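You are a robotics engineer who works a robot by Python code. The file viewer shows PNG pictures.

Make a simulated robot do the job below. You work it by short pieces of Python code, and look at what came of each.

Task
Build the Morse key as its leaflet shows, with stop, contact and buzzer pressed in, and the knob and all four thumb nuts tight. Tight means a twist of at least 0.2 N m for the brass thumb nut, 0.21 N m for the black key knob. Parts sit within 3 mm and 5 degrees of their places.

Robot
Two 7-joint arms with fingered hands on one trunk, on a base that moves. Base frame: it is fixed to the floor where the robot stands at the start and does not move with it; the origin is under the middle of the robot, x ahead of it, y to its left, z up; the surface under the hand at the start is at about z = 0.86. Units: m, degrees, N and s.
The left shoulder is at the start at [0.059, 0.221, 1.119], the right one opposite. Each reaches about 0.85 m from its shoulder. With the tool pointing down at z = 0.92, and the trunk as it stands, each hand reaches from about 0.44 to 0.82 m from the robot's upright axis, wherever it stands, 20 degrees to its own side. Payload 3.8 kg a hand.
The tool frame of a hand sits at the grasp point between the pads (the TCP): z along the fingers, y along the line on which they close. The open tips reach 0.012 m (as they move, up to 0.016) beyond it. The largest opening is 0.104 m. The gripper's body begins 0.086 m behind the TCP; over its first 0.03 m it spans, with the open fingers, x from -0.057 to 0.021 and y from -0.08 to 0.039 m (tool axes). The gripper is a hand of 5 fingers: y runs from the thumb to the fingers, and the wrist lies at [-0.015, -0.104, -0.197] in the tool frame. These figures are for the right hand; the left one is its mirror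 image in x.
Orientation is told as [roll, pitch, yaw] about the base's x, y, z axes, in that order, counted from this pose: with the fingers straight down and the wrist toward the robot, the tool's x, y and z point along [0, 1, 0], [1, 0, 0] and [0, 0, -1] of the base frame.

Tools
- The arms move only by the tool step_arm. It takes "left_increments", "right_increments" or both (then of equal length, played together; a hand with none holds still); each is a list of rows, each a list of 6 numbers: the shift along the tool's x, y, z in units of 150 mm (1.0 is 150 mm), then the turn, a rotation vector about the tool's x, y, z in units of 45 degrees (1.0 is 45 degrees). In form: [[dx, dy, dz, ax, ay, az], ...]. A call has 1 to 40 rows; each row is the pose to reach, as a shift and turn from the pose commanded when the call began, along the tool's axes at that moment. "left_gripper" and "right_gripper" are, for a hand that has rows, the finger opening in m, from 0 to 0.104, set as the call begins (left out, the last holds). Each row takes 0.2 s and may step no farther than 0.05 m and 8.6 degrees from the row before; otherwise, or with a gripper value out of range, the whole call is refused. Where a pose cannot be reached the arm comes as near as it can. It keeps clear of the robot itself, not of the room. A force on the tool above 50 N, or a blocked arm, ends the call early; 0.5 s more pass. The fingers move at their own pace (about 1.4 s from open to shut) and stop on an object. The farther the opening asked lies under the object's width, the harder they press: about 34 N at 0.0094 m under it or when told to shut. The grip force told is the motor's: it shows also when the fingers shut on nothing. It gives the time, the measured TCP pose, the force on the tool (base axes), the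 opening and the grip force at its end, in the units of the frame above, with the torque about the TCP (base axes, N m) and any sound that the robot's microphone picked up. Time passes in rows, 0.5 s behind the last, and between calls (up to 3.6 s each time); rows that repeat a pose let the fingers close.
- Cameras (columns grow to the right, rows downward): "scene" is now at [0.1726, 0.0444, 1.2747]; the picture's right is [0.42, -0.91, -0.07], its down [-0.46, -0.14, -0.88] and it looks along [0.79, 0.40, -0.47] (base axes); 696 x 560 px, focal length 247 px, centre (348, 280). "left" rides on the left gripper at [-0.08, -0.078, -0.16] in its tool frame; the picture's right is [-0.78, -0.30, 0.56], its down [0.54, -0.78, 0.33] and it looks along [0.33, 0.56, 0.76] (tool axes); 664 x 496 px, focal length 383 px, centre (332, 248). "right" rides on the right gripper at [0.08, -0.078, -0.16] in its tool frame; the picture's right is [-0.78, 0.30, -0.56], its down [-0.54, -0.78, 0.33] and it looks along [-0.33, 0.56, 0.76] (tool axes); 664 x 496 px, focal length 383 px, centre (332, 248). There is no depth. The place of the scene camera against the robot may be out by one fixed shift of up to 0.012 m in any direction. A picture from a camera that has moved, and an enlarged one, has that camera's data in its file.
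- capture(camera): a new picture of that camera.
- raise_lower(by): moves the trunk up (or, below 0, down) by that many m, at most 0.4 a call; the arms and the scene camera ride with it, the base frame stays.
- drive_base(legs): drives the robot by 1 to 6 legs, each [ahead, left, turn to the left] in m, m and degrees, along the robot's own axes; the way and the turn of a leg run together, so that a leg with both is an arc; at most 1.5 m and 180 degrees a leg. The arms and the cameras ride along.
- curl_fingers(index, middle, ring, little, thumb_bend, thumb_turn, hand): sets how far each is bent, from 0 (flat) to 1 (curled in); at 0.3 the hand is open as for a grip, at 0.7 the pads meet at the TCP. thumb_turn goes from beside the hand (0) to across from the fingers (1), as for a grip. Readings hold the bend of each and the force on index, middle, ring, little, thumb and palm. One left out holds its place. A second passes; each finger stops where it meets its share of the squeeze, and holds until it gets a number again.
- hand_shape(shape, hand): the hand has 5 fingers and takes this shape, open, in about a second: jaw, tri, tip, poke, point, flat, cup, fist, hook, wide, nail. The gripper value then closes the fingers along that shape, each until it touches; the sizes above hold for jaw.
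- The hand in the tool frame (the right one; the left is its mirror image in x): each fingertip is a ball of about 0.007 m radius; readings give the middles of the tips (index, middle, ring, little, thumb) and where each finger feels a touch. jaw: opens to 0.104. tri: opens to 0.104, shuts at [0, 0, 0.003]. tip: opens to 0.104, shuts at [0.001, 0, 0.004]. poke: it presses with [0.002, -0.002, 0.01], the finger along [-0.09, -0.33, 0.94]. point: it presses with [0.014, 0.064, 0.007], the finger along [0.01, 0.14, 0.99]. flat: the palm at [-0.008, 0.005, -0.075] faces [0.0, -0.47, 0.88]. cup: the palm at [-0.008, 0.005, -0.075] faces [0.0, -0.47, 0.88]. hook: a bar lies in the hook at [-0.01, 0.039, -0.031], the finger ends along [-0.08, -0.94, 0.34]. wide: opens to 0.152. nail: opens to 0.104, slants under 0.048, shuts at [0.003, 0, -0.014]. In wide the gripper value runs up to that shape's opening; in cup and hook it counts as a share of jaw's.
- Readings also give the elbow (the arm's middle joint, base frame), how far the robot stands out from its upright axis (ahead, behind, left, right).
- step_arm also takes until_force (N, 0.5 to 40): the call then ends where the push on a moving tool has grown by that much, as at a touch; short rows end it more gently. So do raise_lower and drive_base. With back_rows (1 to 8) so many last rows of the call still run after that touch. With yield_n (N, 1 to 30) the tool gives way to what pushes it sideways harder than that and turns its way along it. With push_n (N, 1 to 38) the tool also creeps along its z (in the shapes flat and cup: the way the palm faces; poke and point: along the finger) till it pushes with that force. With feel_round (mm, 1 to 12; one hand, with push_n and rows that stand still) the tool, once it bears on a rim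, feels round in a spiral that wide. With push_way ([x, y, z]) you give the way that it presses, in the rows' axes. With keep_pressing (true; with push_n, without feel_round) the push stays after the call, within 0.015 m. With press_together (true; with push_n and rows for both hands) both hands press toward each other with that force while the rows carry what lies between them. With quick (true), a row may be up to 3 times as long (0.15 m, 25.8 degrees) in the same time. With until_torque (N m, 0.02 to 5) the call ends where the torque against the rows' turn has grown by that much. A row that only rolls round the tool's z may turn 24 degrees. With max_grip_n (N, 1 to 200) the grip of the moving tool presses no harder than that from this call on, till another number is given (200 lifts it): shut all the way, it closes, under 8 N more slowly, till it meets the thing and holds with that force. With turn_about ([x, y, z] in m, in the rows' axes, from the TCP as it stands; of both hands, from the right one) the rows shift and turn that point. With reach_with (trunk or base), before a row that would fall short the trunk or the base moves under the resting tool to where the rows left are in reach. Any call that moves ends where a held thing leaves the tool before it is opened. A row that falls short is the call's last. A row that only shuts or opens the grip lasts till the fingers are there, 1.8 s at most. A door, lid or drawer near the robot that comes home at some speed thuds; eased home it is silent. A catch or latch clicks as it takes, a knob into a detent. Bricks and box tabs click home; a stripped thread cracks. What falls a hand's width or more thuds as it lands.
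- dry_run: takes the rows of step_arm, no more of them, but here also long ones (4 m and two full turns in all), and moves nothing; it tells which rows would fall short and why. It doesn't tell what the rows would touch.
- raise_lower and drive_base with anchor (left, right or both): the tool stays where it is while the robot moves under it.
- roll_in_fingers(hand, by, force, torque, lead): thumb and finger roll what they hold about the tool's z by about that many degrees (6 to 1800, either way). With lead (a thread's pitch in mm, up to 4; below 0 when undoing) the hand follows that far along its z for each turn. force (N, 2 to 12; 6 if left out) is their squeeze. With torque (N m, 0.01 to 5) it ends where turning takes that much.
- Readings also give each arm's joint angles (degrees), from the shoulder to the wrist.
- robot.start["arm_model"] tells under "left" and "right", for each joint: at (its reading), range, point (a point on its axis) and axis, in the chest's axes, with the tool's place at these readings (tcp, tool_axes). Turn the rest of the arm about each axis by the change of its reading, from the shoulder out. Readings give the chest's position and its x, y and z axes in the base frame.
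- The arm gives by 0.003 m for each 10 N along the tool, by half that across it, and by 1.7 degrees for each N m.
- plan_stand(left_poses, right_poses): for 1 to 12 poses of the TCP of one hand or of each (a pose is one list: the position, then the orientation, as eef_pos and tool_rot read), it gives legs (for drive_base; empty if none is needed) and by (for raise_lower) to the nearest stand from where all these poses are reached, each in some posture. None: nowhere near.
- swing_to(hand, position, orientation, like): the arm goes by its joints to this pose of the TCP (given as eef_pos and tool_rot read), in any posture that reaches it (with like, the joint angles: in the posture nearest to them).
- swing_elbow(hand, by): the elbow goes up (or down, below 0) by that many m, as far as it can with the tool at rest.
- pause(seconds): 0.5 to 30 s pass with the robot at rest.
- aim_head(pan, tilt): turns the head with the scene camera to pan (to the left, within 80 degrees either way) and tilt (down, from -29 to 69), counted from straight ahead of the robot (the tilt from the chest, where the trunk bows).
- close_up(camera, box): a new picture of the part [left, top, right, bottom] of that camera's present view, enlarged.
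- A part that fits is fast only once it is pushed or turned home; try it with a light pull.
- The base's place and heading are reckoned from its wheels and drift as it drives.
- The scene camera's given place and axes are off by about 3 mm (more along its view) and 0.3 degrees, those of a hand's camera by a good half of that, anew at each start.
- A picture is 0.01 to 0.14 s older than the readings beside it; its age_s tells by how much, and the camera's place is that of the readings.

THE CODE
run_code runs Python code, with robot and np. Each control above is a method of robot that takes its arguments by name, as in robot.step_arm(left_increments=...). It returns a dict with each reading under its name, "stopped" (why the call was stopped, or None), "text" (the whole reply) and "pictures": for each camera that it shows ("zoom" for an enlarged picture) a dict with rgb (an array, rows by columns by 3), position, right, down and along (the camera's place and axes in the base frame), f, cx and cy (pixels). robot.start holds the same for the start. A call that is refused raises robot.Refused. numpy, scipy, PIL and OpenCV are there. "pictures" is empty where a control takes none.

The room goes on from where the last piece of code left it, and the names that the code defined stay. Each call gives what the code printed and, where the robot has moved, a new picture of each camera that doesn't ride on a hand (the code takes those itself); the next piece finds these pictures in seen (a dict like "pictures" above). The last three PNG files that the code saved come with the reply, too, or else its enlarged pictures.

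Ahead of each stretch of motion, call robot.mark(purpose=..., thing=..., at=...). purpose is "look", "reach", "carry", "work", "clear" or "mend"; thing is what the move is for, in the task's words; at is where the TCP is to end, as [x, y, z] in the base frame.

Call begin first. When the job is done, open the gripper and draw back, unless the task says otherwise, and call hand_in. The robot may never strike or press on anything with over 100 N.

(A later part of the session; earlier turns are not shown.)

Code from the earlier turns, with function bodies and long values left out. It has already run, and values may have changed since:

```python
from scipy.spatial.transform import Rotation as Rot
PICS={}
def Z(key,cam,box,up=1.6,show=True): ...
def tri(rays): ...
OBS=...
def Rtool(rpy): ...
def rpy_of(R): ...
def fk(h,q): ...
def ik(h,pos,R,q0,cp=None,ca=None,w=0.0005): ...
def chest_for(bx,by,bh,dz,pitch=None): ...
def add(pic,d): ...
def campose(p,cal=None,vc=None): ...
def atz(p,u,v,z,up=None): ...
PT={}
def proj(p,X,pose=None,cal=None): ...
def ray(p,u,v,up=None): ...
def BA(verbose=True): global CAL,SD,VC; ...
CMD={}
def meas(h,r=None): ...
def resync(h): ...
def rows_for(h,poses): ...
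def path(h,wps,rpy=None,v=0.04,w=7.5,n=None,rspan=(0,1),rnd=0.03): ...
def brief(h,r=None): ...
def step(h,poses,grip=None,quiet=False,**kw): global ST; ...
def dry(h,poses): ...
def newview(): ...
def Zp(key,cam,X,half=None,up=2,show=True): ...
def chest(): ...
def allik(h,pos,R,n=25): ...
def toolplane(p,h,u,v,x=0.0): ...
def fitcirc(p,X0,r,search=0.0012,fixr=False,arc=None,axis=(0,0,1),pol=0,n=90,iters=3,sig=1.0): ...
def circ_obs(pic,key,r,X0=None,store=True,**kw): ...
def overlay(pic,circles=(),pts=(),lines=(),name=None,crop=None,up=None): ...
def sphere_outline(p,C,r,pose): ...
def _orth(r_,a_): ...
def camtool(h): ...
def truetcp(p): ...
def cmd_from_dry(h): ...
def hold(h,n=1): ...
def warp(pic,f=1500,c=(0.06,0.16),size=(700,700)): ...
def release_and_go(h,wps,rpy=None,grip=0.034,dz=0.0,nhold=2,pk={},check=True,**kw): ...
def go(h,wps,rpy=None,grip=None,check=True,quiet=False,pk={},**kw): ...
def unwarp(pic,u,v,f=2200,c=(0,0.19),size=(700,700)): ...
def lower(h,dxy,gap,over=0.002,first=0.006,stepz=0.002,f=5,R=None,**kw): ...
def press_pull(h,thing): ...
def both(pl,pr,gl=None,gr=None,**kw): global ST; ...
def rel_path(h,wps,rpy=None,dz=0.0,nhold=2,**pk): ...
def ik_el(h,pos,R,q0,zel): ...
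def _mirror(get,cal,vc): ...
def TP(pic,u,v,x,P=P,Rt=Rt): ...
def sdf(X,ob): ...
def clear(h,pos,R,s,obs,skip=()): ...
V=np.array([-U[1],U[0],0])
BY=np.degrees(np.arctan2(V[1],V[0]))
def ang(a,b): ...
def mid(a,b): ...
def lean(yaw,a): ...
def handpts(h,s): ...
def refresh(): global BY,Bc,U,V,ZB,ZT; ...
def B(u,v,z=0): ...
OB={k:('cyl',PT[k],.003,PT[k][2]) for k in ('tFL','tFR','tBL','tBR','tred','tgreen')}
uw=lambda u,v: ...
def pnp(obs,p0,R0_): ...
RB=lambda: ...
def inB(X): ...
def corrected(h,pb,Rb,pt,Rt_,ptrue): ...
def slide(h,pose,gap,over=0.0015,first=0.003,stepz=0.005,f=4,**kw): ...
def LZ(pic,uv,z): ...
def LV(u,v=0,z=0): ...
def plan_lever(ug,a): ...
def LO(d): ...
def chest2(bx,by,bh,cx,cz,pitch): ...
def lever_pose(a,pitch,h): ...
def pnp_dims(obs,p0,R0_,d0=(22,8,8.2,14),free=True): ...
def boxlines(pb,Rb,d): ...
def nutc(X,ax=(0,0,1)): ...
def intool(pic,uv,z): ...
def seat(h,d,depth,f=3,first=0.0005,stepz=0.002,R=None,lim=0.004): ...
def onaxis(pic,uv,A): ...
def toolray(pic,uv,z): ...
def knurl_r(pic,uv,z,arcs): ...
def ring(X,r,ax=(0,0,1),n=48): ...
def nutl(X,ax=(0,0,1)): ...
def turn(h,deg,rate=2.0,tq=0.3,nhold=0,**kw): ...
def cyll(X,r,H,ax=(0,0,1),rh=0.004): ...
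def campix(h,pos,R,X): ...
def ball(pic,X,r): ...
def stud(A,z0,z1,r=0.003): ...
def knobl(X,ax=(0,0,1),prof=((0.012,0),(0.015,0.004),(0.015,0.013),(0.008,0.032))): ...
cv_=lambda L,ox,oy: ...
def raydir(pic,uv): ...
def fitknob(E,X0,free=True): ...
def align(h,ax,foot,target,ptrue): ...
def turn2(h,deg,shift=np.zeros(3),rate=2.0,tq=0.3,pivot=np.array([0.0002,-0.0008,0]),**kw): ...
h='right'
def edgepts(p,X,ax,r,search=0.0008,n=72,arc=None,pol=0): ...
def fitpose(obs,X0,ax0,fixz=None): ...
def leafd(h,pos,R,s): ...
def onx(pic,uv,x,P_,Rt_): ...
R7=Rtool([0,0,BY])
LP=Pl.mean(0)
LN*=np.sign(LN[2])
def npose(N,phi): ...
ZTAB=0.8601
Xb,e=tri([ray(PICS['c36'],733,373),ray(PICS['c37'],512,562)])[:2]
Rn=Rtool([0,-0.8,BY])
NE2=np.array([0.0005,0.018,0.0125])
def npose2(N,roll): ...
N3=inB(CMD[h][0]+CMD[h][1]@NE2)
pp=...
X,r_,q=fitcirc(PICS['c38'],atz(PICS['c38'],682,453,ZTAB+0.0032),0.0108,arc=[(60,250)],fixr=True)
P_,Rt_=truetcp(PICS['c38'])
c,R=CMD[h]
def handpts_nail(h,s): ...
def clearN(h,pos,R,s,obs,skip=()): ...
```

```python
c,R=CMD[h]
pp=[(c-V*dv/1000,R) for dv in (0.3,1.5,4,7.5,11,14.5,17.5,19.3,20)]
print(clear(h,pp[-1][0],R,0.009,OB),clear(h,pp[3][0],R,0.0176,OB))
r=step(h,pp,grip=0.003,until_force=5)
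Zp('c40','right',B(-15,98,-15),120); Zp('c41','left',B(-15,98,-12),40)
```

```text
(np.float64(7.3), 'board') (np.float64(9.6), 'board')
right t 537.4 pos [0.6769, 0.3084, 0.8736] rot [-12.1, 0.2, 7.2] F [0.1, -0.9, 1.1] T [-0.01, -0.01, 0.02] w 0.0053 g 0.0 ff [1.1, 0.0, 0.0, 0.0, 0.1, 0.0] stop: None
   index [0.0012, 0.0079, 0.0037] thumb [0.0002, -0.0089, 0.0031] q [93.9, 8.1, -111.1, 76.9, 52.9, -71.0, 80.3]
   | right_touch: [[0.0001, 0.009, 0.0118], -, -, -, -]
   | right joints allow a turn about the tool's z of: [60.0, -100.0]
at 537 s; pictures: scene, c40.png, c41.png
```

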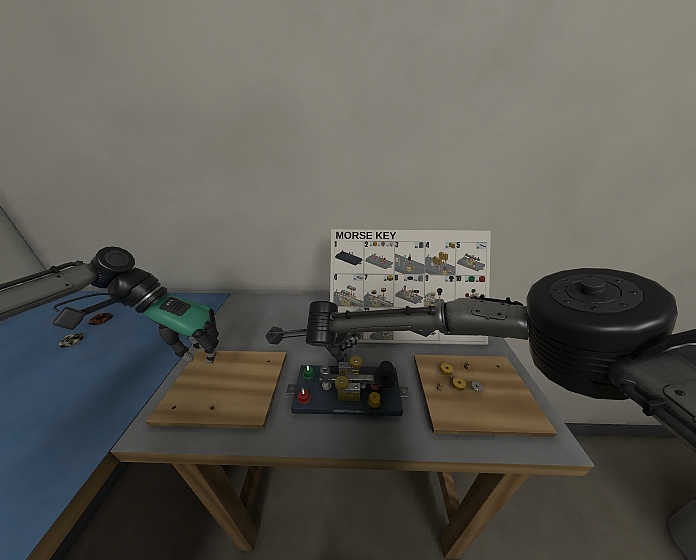

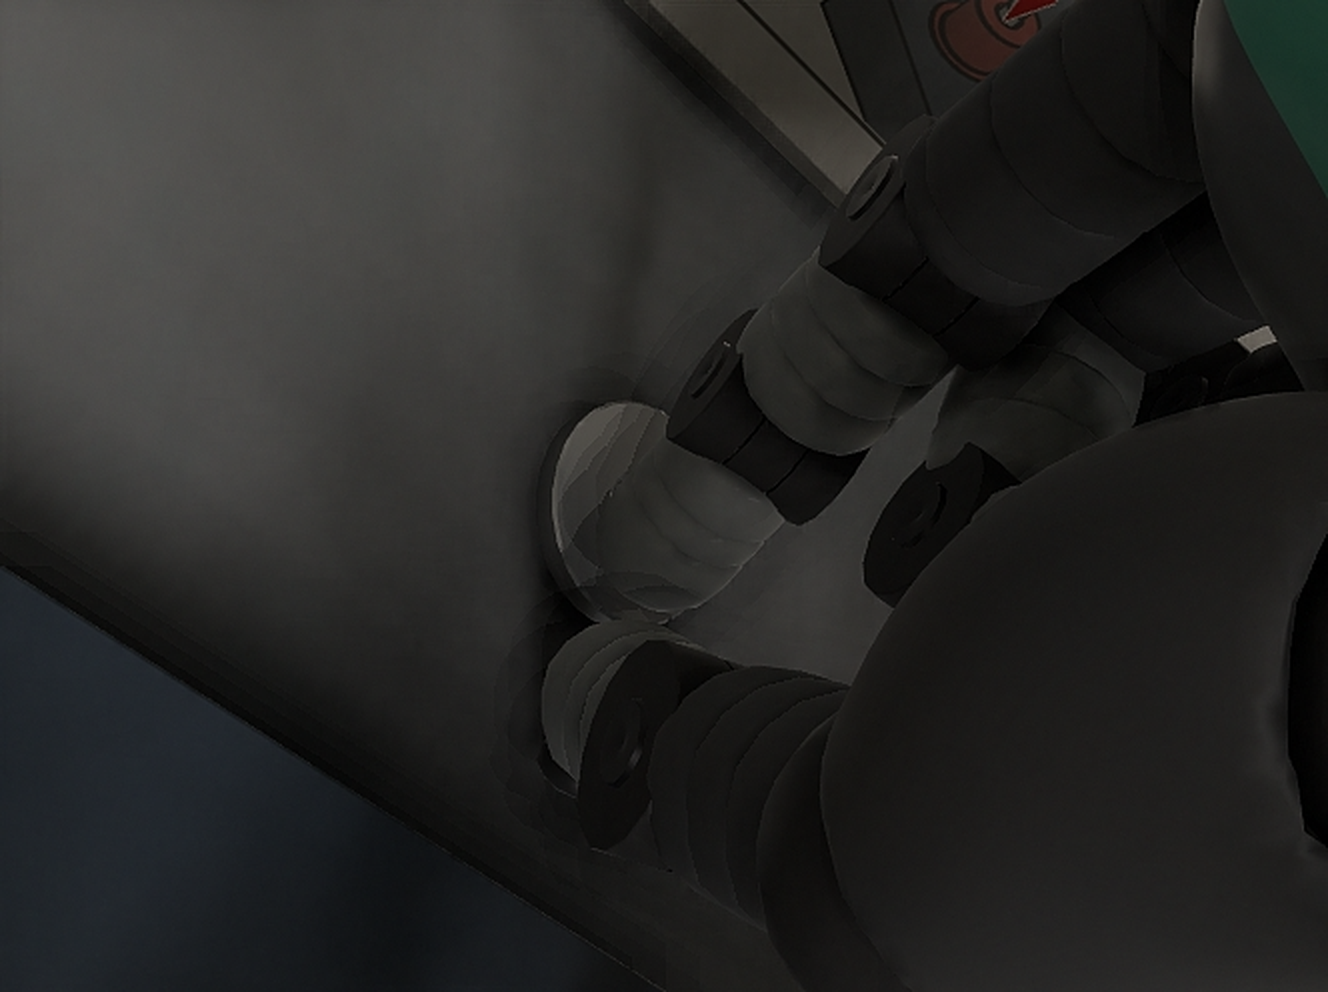

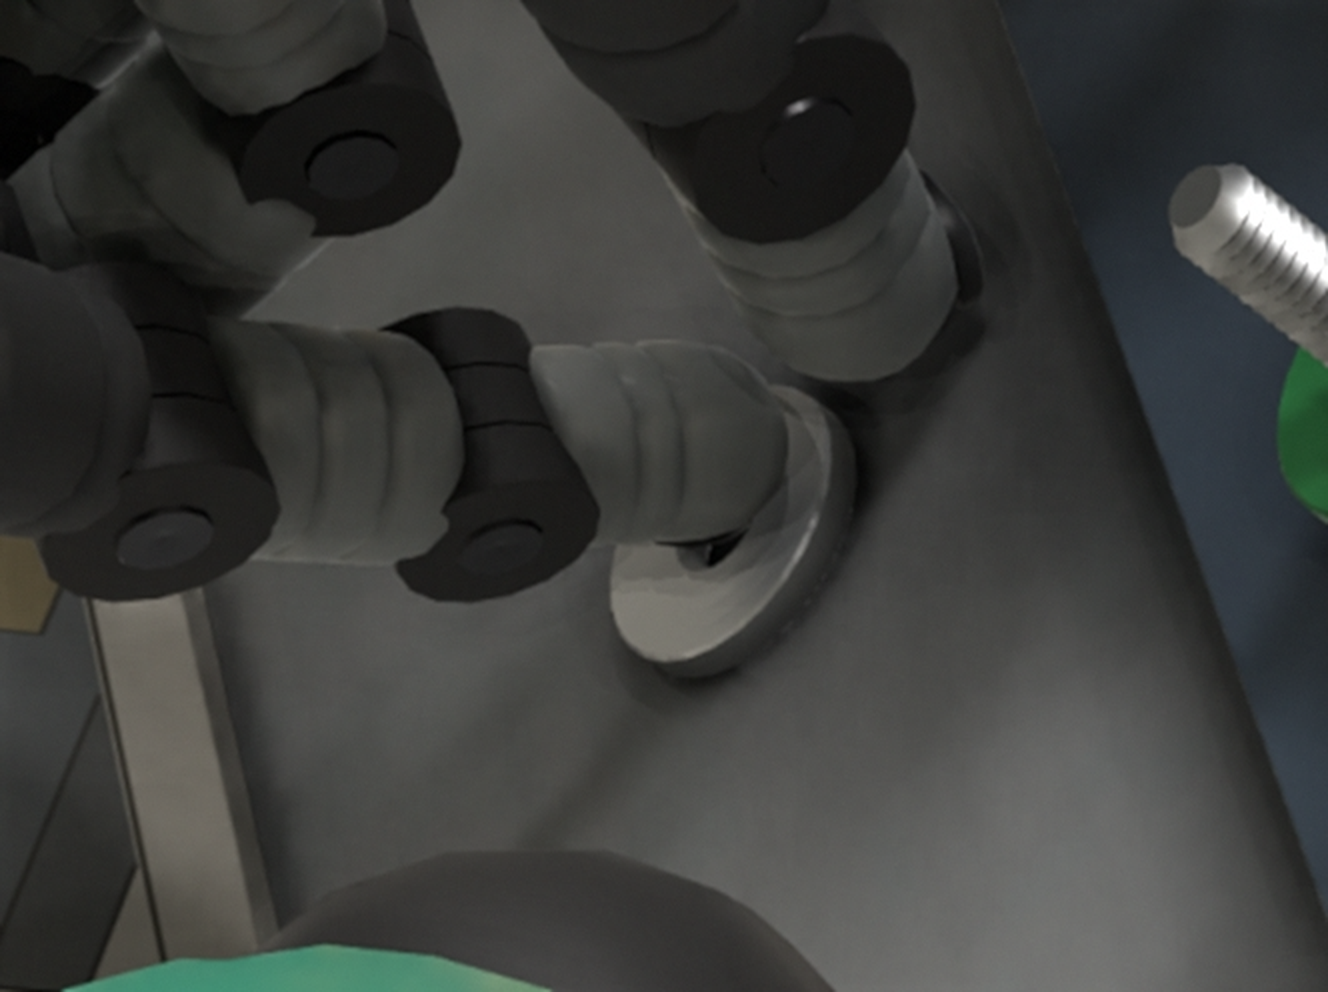

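```python
X,r_,q=fitcirc(PICS['c40'],atz(PICS['c40'],634,513,ZTAB+0.0032),0.0108,arc=[(60,200)],fixr=True); print(inB(X),r_,q); Xf=X
c,R=CMD[h]; iw=inB(Xf)
hov=B(iw[0],iw[1],25)
pp=path(h,[c+[0,0,0.03],hov+[0,0,0.006],hov],[0,0,108],v=0.012,rspan=(0.3,1),rnd=0.012)
print(len(pp),min(clear(h,p,R_,0.009,OB) for p,R_ in pp),min(leafd(h,p,R_,0.009) for p,R_ in pp),clear(h,hov,pp[-1][1],0.06,OB),leafd(h,hov,pp[-1][1],0.06))
low=[(B(iw[0],iw[1],-26),pp[-1][1])]
t=robot.dry_run(right_increments=rows_for(h,pp+low))['text']; print(t[:400])
print(clearN(h,low[0][0],low[0][1],0.023,OB))
```

```text
[-18.3   93.96 -13.97] 0.0108 0.9714285714285714
28 (np.float64(7.4), 'board') (np.float64(34.3), 6) (np.float64(28.6), 'board') (np.float64(36.6), 90)
every row is in reach
right fingertips at the last pose, as now bent (base frame): [[0.684, 0.317, 0.847], [0.697, 0.309, 0.898], [0.714, 0.311, 0.906], [0.724, 0.314, 0.913], [0.69, 0.302, 0.848]]
(11.2, 'leaf')
at 537 s; pictures: scene
```

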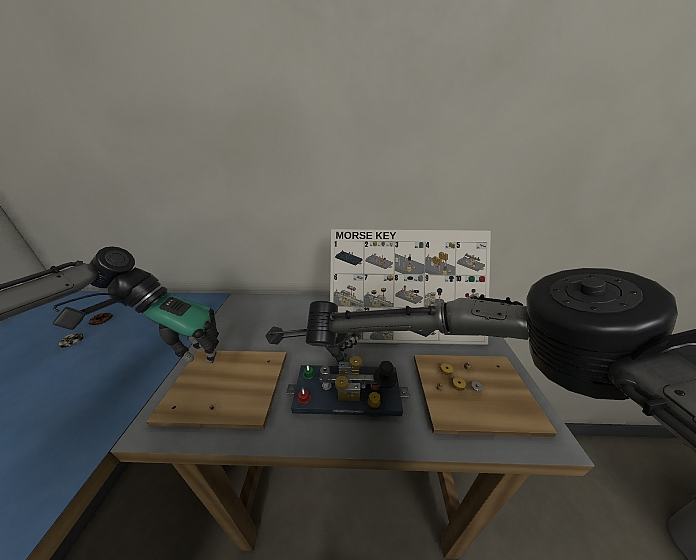

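```python
robot.mark(purpose='mend',thing='washer, picked up from the table',at=list(map(float,B(iw[0],iw[1],-24))))
r=step(h,pp,quiet=True)
if not r['stopped']:
    ST=robot.hand_shape(shape='nail',hand='right')
    pp=rel_path(h,[B(iw[0],iw[1],-13)],nhold=3,v=0.01)
    r=step(h,pp,grip=0.033)
    Zp('c42','right',Xf,120); Zp('c43','left',Xf+[0,0,0.005],60); Zp('c44','scene',Xf+[0,0,0.02],None)
```

```text
right t 548.1 pos [0.6868, 0.3093, 0.8627] rot [0.1, -0.1, 108.0] F [-0.1, -0.1, -0.7] T [0.0, -0.01, -0.04] w 0.0323 g 0.0 ff [0.0, 0.0, 0.1, 0.1, 0.0, 0.0] stop: None
   index [0.002, 0.0226, -0.0143] thumb [0.002, -0.0245, -0.0151] q [80.7, 5.8, -88.4, 34.1, 119.3, -69.1, -81.2]
   | right joints allow a turn about the tool's z of: [50.0, 0.0]
at 548 s; pictures: scene, c42.png, c43.png, c44.png
```

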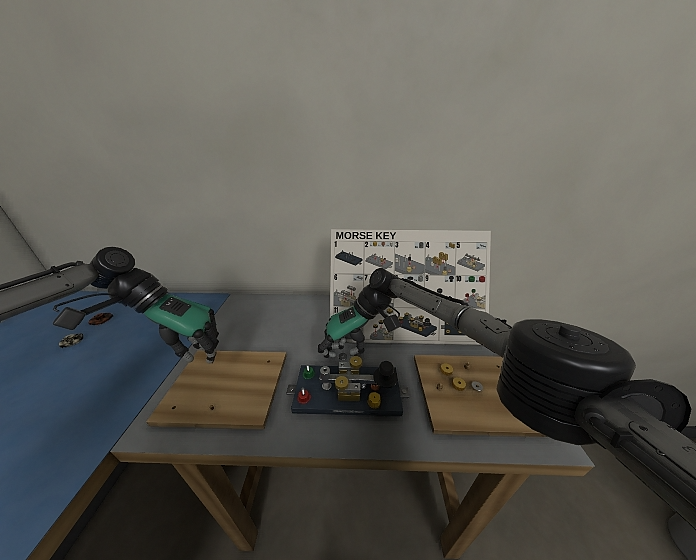

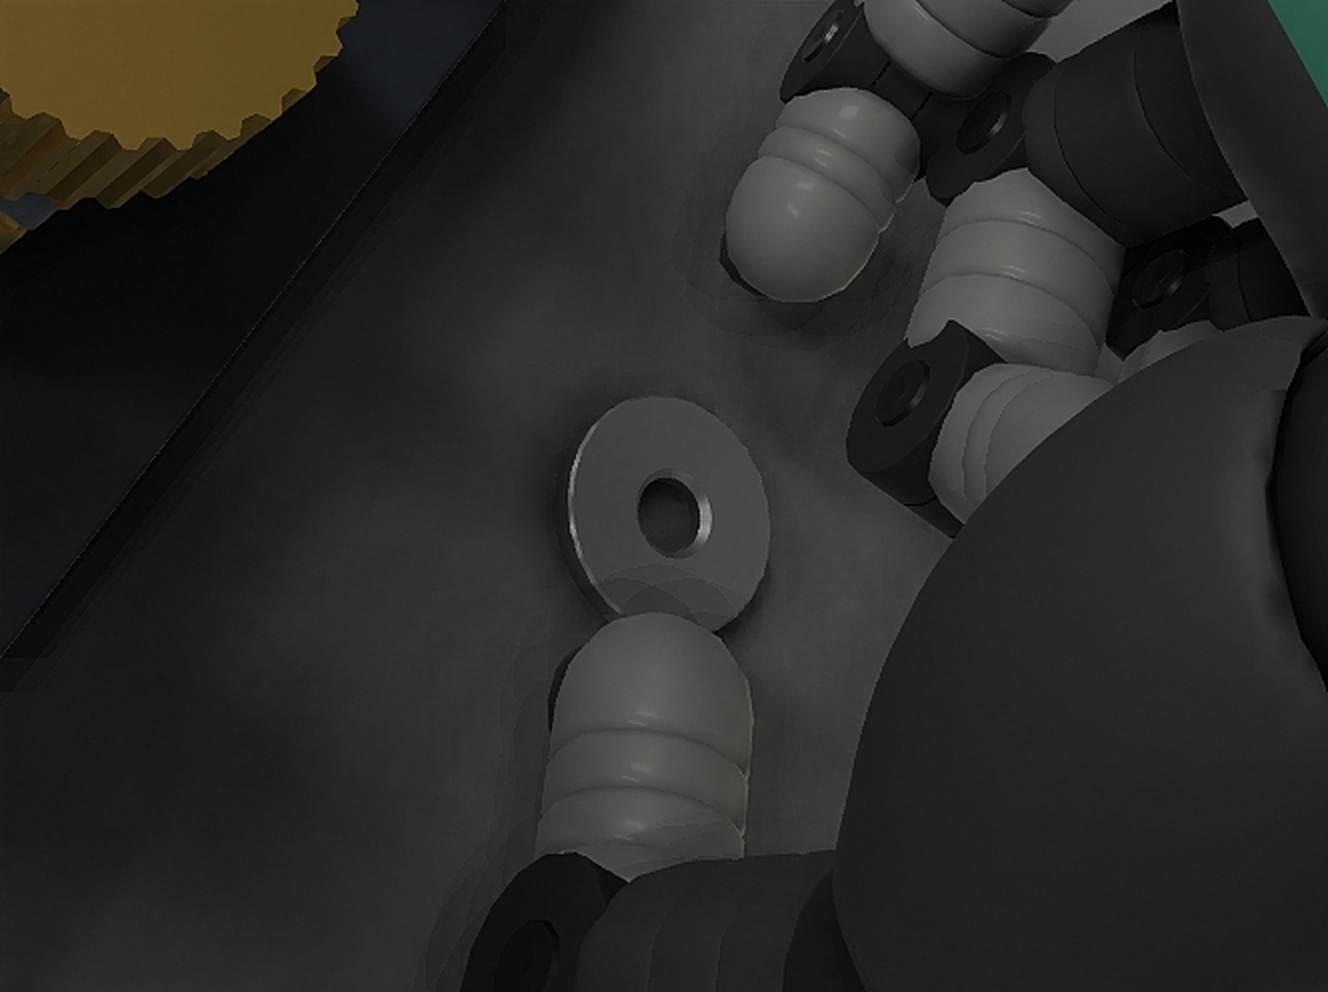

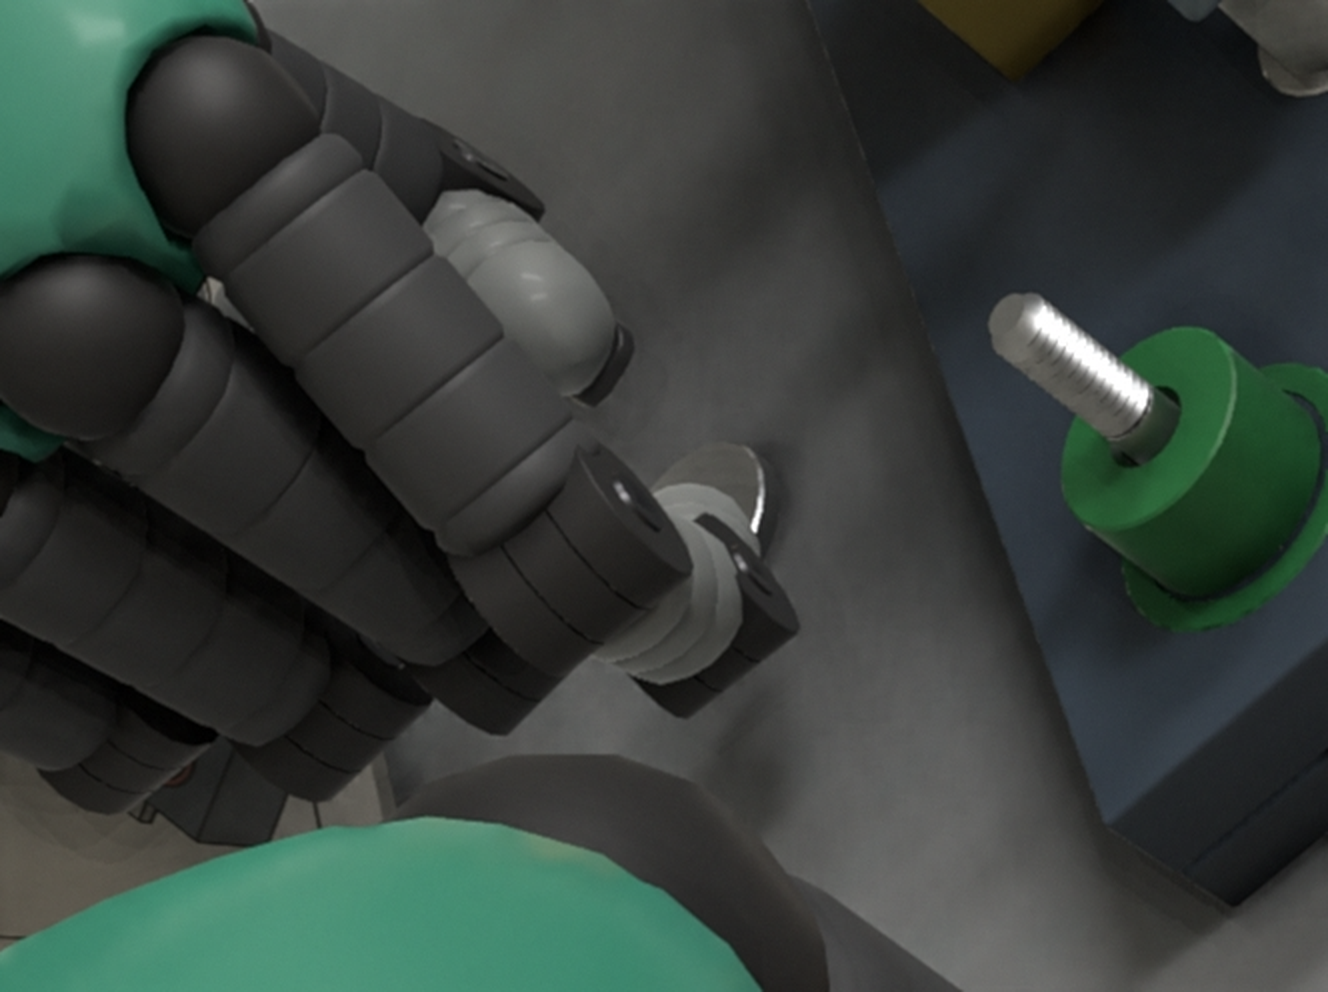

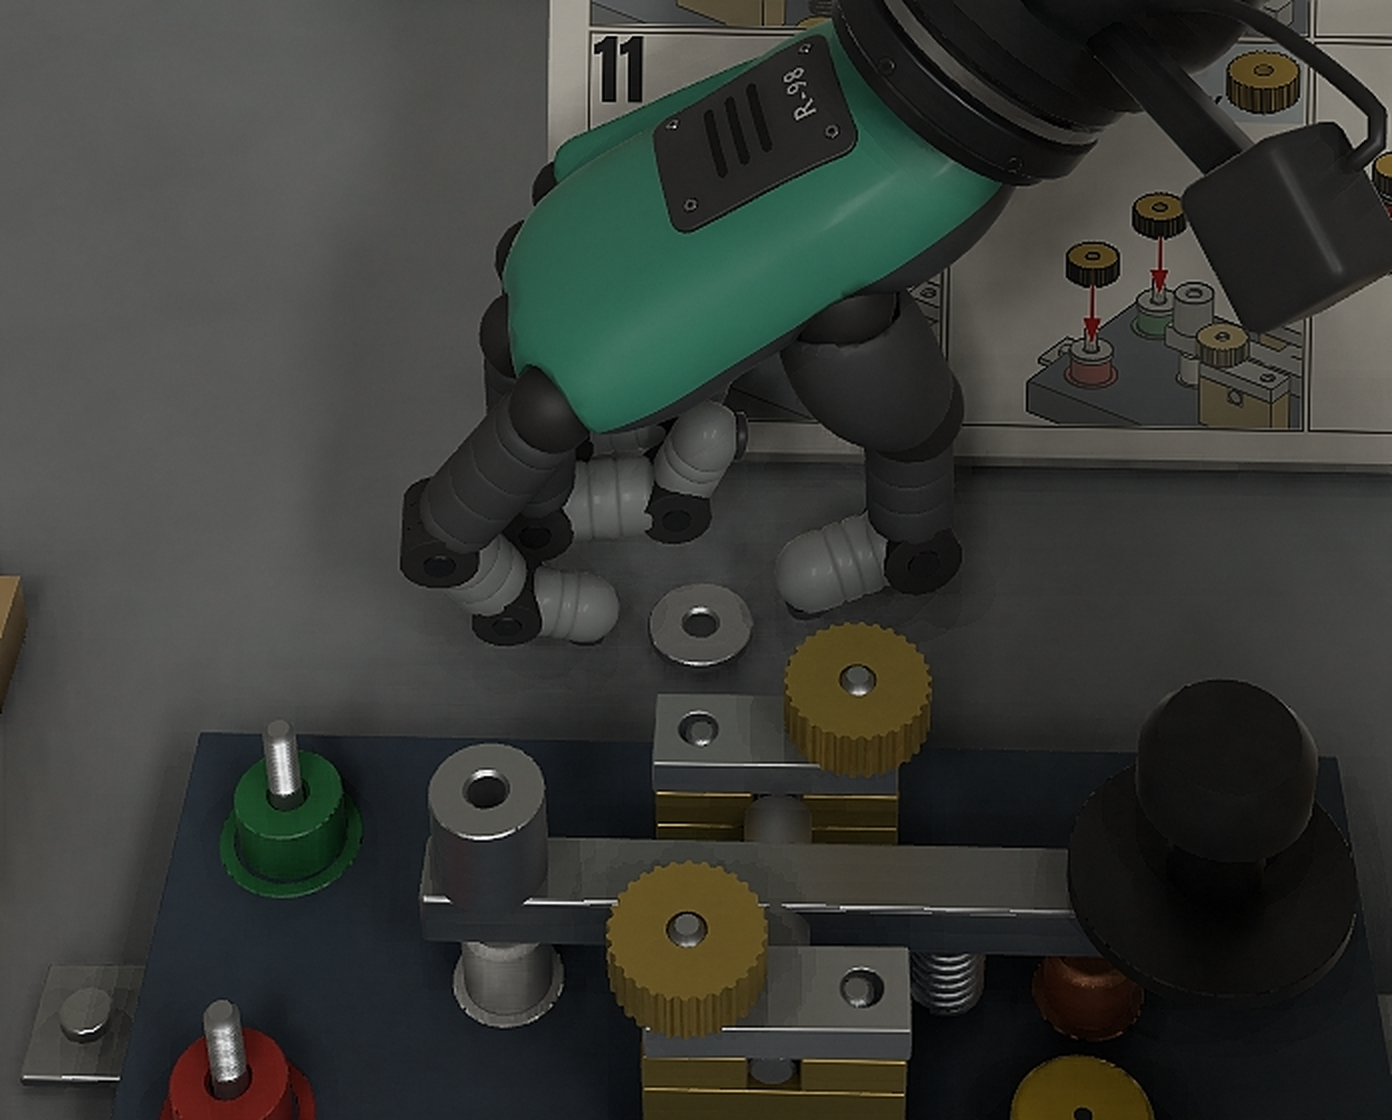

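```python
for k in ('fw3',): OBS.pop(k,None)
X,r_,q=fitcirc(PICS['c42'],atz(PICS['c42'],669,514,ZTAB+0.0032),0.0108); print(inB(X),r_,q); uv1=proj(PICS['c42'],X)*2
X2,r_,q=fitcirc(PICS['c44'],atz(PICS['c44'],701,623,ZTAB+0.0032),0.0108); print(inB(X2),r_,q); uv2=proj(PICS['c44'],X2)*2; print(uv1,uv2)
PT['fw5']=X.copy(); add('c42',{'fw5':tuple(uv1)}); add('c44',{'fw5':(701,623),'tgreen':(280,729),'tred':(220,1009),'lfN':(1092,256)}); add('c43',{'tgreen':(1012,320)})
BA(False); refresh()
P_,Rt_=truetcp(PICS['c42']); print('washer',PT['fw5'],inB(PT['fw5']),'tcp',inB(P_),'cmd',inB(CMD[h][0]),'in tool',Rt_.T@(PT['fw5']-P_))
for nm,a,b in [('iball',(796,233),(585,605)),('tball',(650,706),(815,571))]:
    Xb,e=tri([ray(PICS['c42'],*a),ray(PICS['c44'],*b)])[:2]; print(nm,np.round(Rt_.T@(Xb-P_)*1000,1),np.round(e[0]*1000,2))
print(intool('c42',(796,233),-0.0143)[1],intool('c42',(650,706),-0.0151)[1],intool('c42',uv1,P_[2]-0.8632)[1])
```

```text
[-17.44  95.5  -13.97] 0.010815467795974172 0.8666666666666667
[-17.51  94.93 -13.97] 0.010796739253686304 0.5666666666666667
[671.833  514.2218] [700.6193 624.4925]
washer [0.689  0.3094 0.8629] [-17.53  95.52 -14.68] tcp [-19.99  93.76 -15.3 ] cmd [-18.34  93.97 -13.32] in tool [-0.0013 -0.0027 -0.0006]
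iball [  2.2  21.6 -13.6] 0.4
tball [  4.7 -25.8 -18.2] 0.02
[ 0.003   0.0208 -0.0143] [ 0.0029 -0.0246 -0.0151] [-0.0011 -0.0029 -0.0009]
at 548 s; pictures: none, as the robot has not moved
```

```python
c,R=CMD[h]; d=R@np.array([-0.0044,-0.0010,0]); 
print(clearN(h,c+d-[0,0,0.011],R,0.023,OB))
pp=[(c+d*f-[0,0,z],R) for f,z in [(0.5,0.001),(1,0.003),(1,0.005),(1,0.007),(1,0.0085),(1,0.010),(1,0.0115),(1,0.013)]]
r=step(h,pp,until_force=2.5)
if r['stopped']: CMD[h]=(CMD[h][0],R); CMD[h]=(cmd_from_dry(h),R)
print(inB(CMD[h][0]))
Zp('c45','right',PT['fw5'],100); Zp('c46','scene',PT['fw5']+[0,0,0.02],None)
```

```text
(8.3, 'leaf')
right t 550.4 pos [0.6925, 0.3106, 0.8529] rot [0.1, -0.1, 108.0] F [-0.4, -0.6, 1.8] T [-0.01, 0.01, 0.05] w 0.0326 g 0.1 ff [0.8, 0.1, 0.0, 0.0, 0.0, 0.0] stop: stopped in row 8 (right hand): the force on the tool changed by as much as was asked; the commanded pose now lies on the row's line, as far along as the tool got
   index [0.002, 0.0226, -0.0143] thumb [0.002, -0.0245, -0.0151] q [79.8, 1.7, -87.4, 26.3, 119.3, -70.5, -85.0]
   | right_touch: [[0.0064, 0.0197, -0.0068], -, -, -, -]
   | right joints allow a turn about the tool's z of: [50.0, 0.0]
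   | stopped in row 8 (right hand): the force on the tool changed by as much as was asked; the commanded pose now lies on the row's line, as far along as the tool got
[-18.73  98.83 -24.27]
at 550 s; pictures: scene, c45.png, c46.png
```

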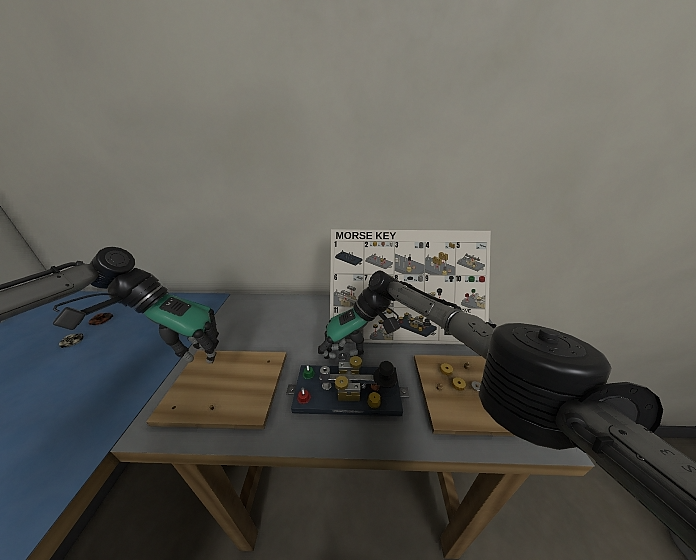

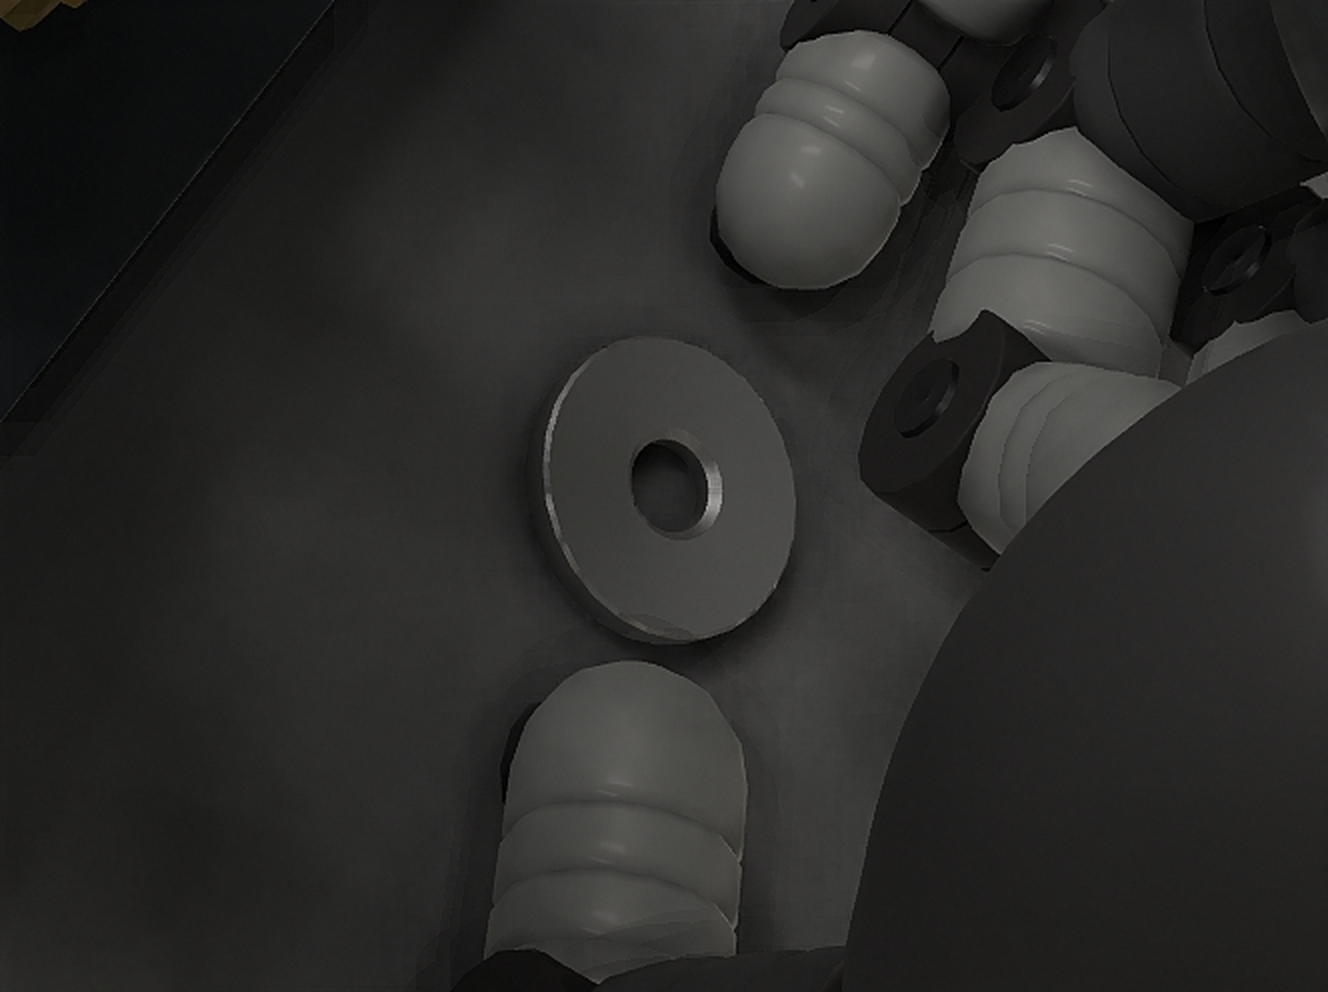

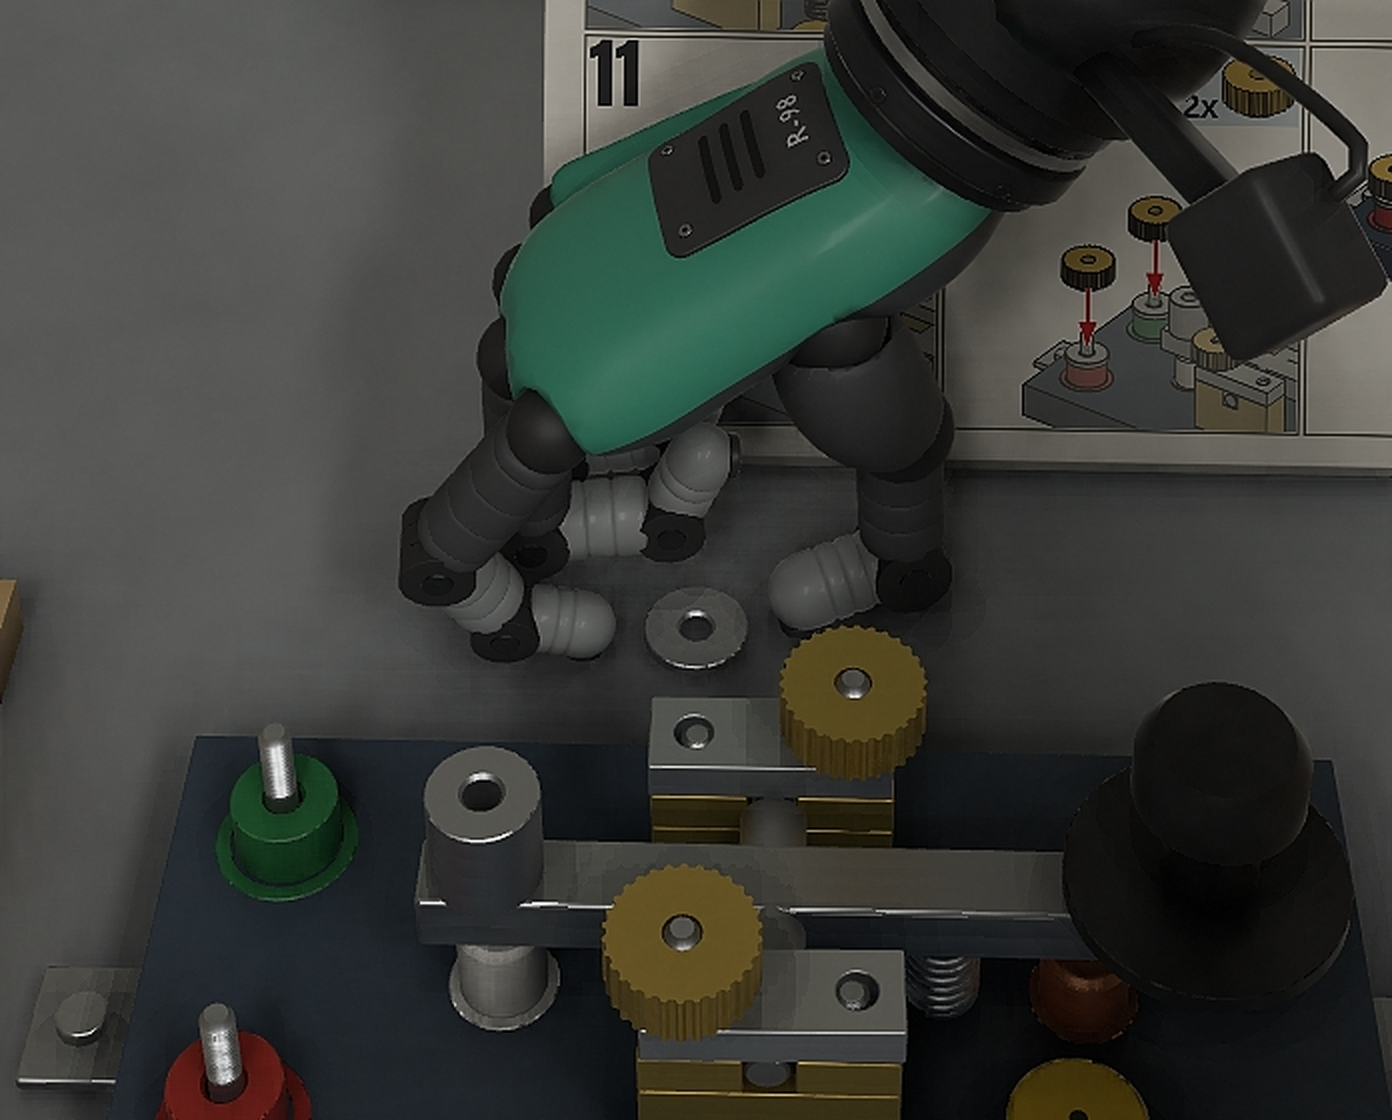

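```python
X,r_,q=fitcirc(PICS['c45'],atz(PICS['c45'],673,484,ZTAB+0.003),0.0108); uv=proj(PICS['c45'],X)*2; print(uv,r_,q)
e=intool('c45',uv,-0.0097)[1]; ib=intool('c45',(806,200),-0.0143)[1]; tb=intool('c45',(627,778),-0.0151)[1]; print(e,ib,tb,(ib+tb)/2)
ex=e[0]-(ib[0]+tb[0])/2; print('off in x',ex)
```

```text
[673.0146 484.8619] 0.010855075619566563 0.9222222222222223
[ 0.0032 -0.0023 -0.0097] [ 0.0026  0.0216 -0.0143] [ 0.0025 -0.0248 -0.0151] [ 0.0026 -0.0016 -0.0147]
off in x 0.0006803963440722652
at 550 s; pictures: none, as the robot has not moved
```

```python
c,R=CMD[h]
r=step(h,hold(h,2),grip=0.0,max_grip_n=5,push_n=3)
CMD[h]=(CMD[h][0],R); CMD[h]=(cmd_from_dry(h),R); print(inB(CMD[h][0]))
Zp('c47','right',PT['fw5'],70); Zp('c48','scene',PT['fw5']+[0,0,0.01],None)
```

```text
right t 552.3 pos [0.6929, 0.3104, 0.8532] rot [0.1, -0.1, 108.0] F [0.2, 0.4, 3.7] T [-0.01, 0.01, 0.03] w 0.0157 g 5.3 ff [8.3, 0.0, 0.0, 0.0, 6.8, 0.0] stop: None
   index [0.0031, 0.0146, -0.013] thumb [0.0026, -0.0174, -0.0148] q [79.8, 1.6, -87.4, 26.0, 119.3, -70.6, -85.2]
   | left_mean force: [0.22, 0.15, -0.03]
   | right_mean force: [0.44, 0.9, 3.24]
   | right_touch: [[0.0014, 0.0101, -0.0079], -, -, -, [0.0049, -0.0105, -0.0077]]
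   | right joints allow a turn about the tool's z of: [50.0, 0.0]
[-18.44  98.11 -24.6 ]
at 552 s; pictures: scene, c47.png, c48.png
```

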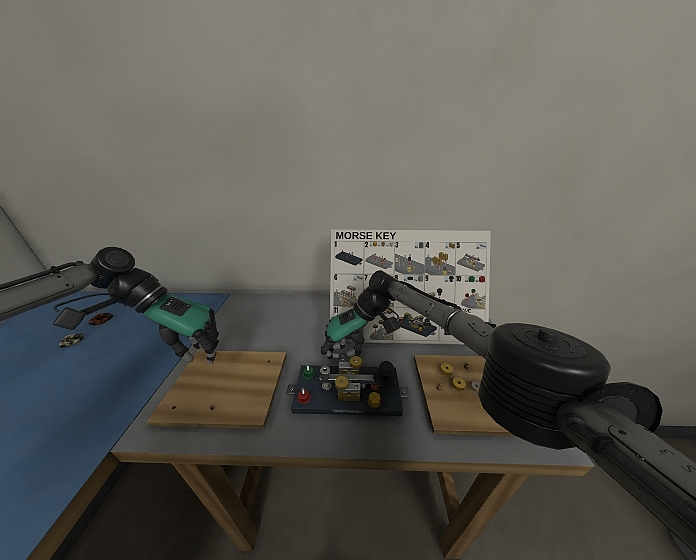

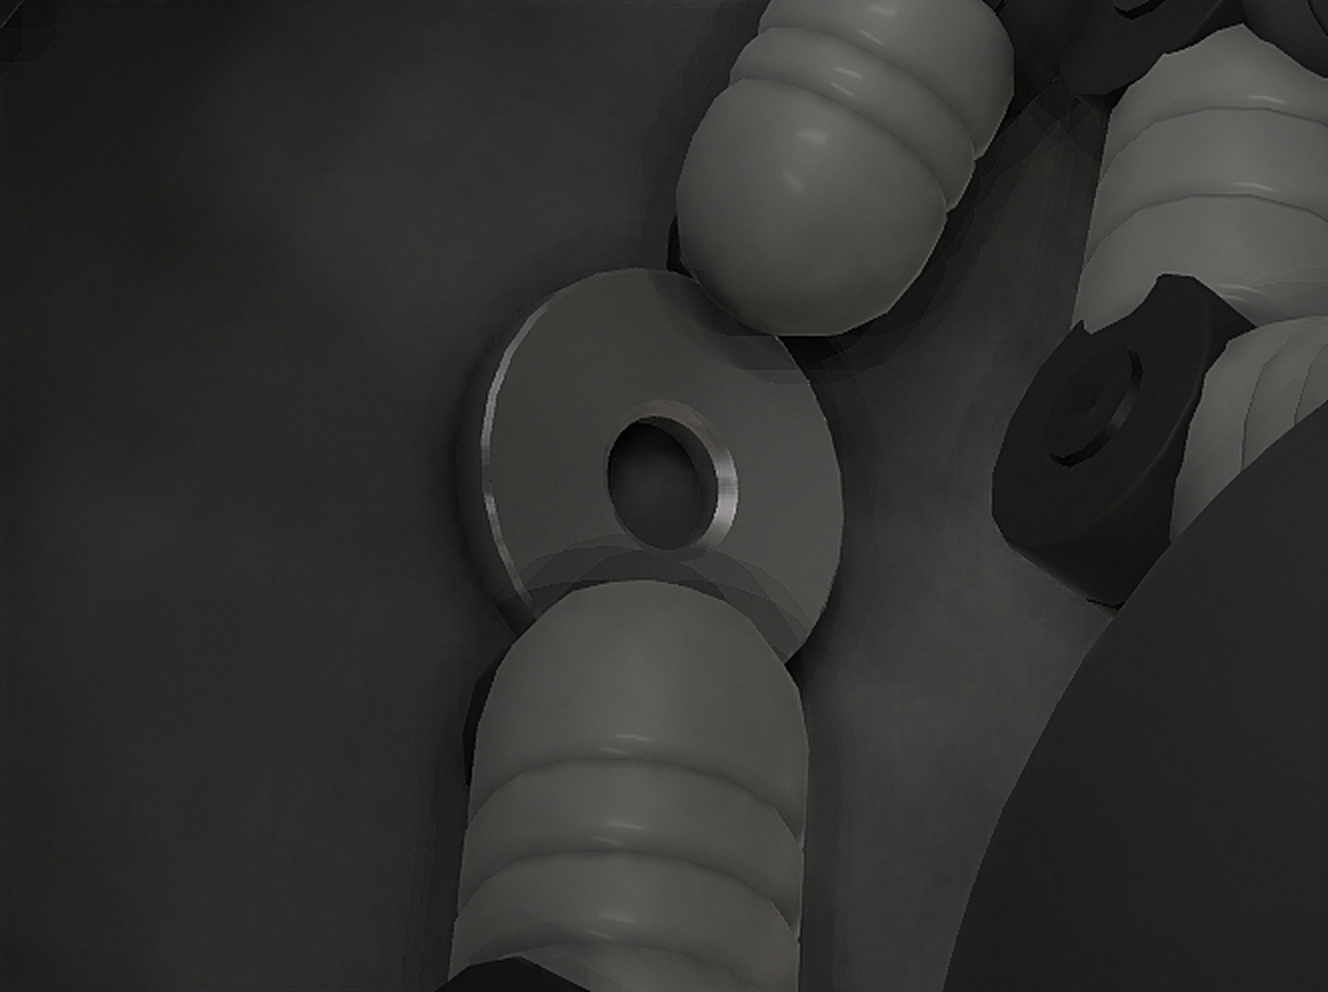

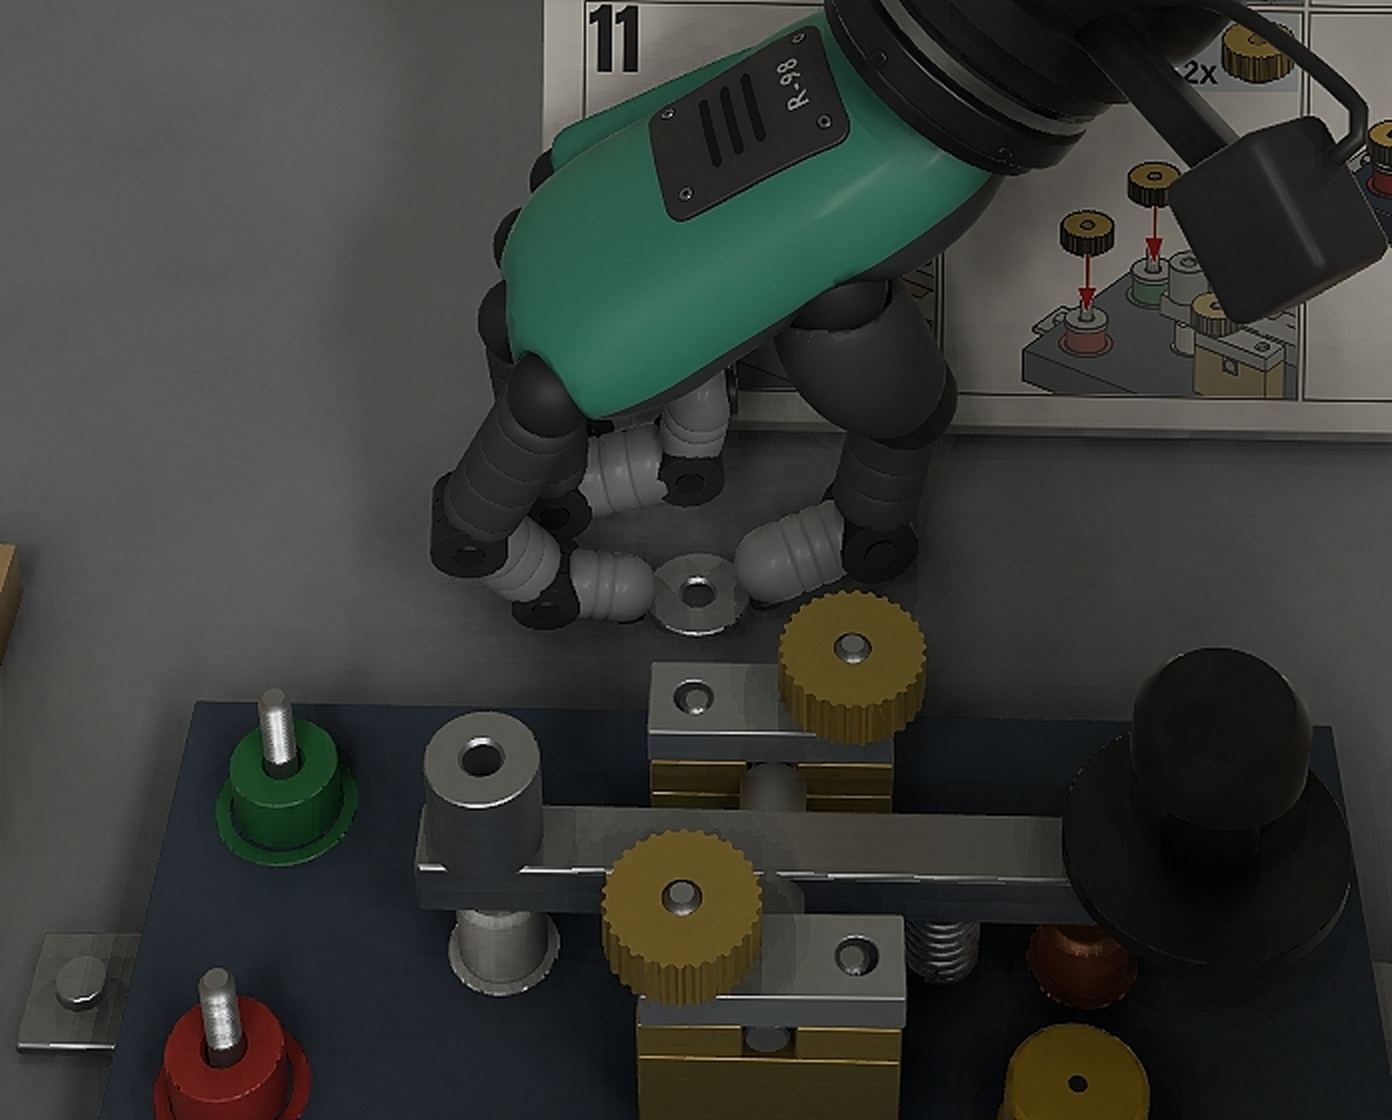

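```python
robot.mark(purpose='carry',thing='washer',at=list(map(float,PT['tgreen']+[0,0,0.0])))
c,R=CMD[h]
r=step(h,[(c+[0,0,z],R) for z in (0.0015,0.004,0.007)])
def wt(key,z=-0.0097,show=True):
    Zp(key,'right',meas(h)[0]+CMD[h][1]@[0.003,-0.002,z],70,show=show)
    p=PICS[key]; P_,Rt_=truetcp(p); X0=P_+Rt_@np.array([0.003,-0.002,z])
    X,r_,q=fitcirc(p,X0,0.0108,search=0.0015); e=Rt_.T@(X-P_); Xh,rh,qh=fitcirc(p,X,0.0039,search=0.0006)
    print(key,'in tool',np.round(e*1000,2),round(r_*1000,2),round(q,2),'hole',np.round(Rt_.T@(Xh-P_)*1000,2),round(rh*1000,2)); return e
e0=wt('c49')
ST=robot.pause(seconds=1.5); brief(h)
e1=wt('c50')
```

```text
right t 553.3 pos [0.6915, 0.3106, 0.8593] rot [0.1, 0.0, 108.0] F [0.2, 0.1, 0.1] T [0.01, 0.0, 0.03] w 0.0149 g 4.7 ff [5.4, 0.0, 0.1, 0.0, 5.3, 0.0] stop: None
   index [0.0031, 0.0146, -0.013] thumb [0.0024, -0.0162, -0.0156] q [80.3, 3.0, -87.3, 28.8, 118.9, -70.4, -83.6]
   | right_touch: [[0.0009, 0.0101, -0.0079], -, -, -, [0.0054, -0.0114, -0.008]]
   | right joints allow a turn about the tool's z of: [50.0, 0.0]
c49 in tool [ 4.5  -2.47 -9.7 ] 10.85 0.69 hole [ 4.2  -2.26 -9.7 ] 3.9
right t 554.8 pos [0.6914, 0.311, 0.8593] rot [0.1, 0.0, 108.0] F [-0.4, -1.1, -0.7] T [0.0, 0.01, 0.01] w 0.0149 g 4.4 ff [5.5, 0.0, 0.1, 0.1, 5.3, 0.0] stop: None
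   index [0.0031, 0.0146, -0.013] thumb [0.0024, -0.0162, -0.0156] q [80.3, 3.0, -87.3, 28.7, 119.0, -70.4, -83.6]
   | left_mean force: [-0.21, -0.08, 0.13]
   | right_mean force: [0.03, 0.0, 0.0]
   | right_touch: [[0.0008, 0.0097, -0.0083], -, -, -, [0.0054, -0.0116, -0.0073]]
c50 in tool [ 4.5  -2.46 -9.7 ] 10.85 0.68 hole [ 4.17 -2.27 -9.7 ] 3.9
at 555 s; pictures: scene, c49.png, c50.png
```

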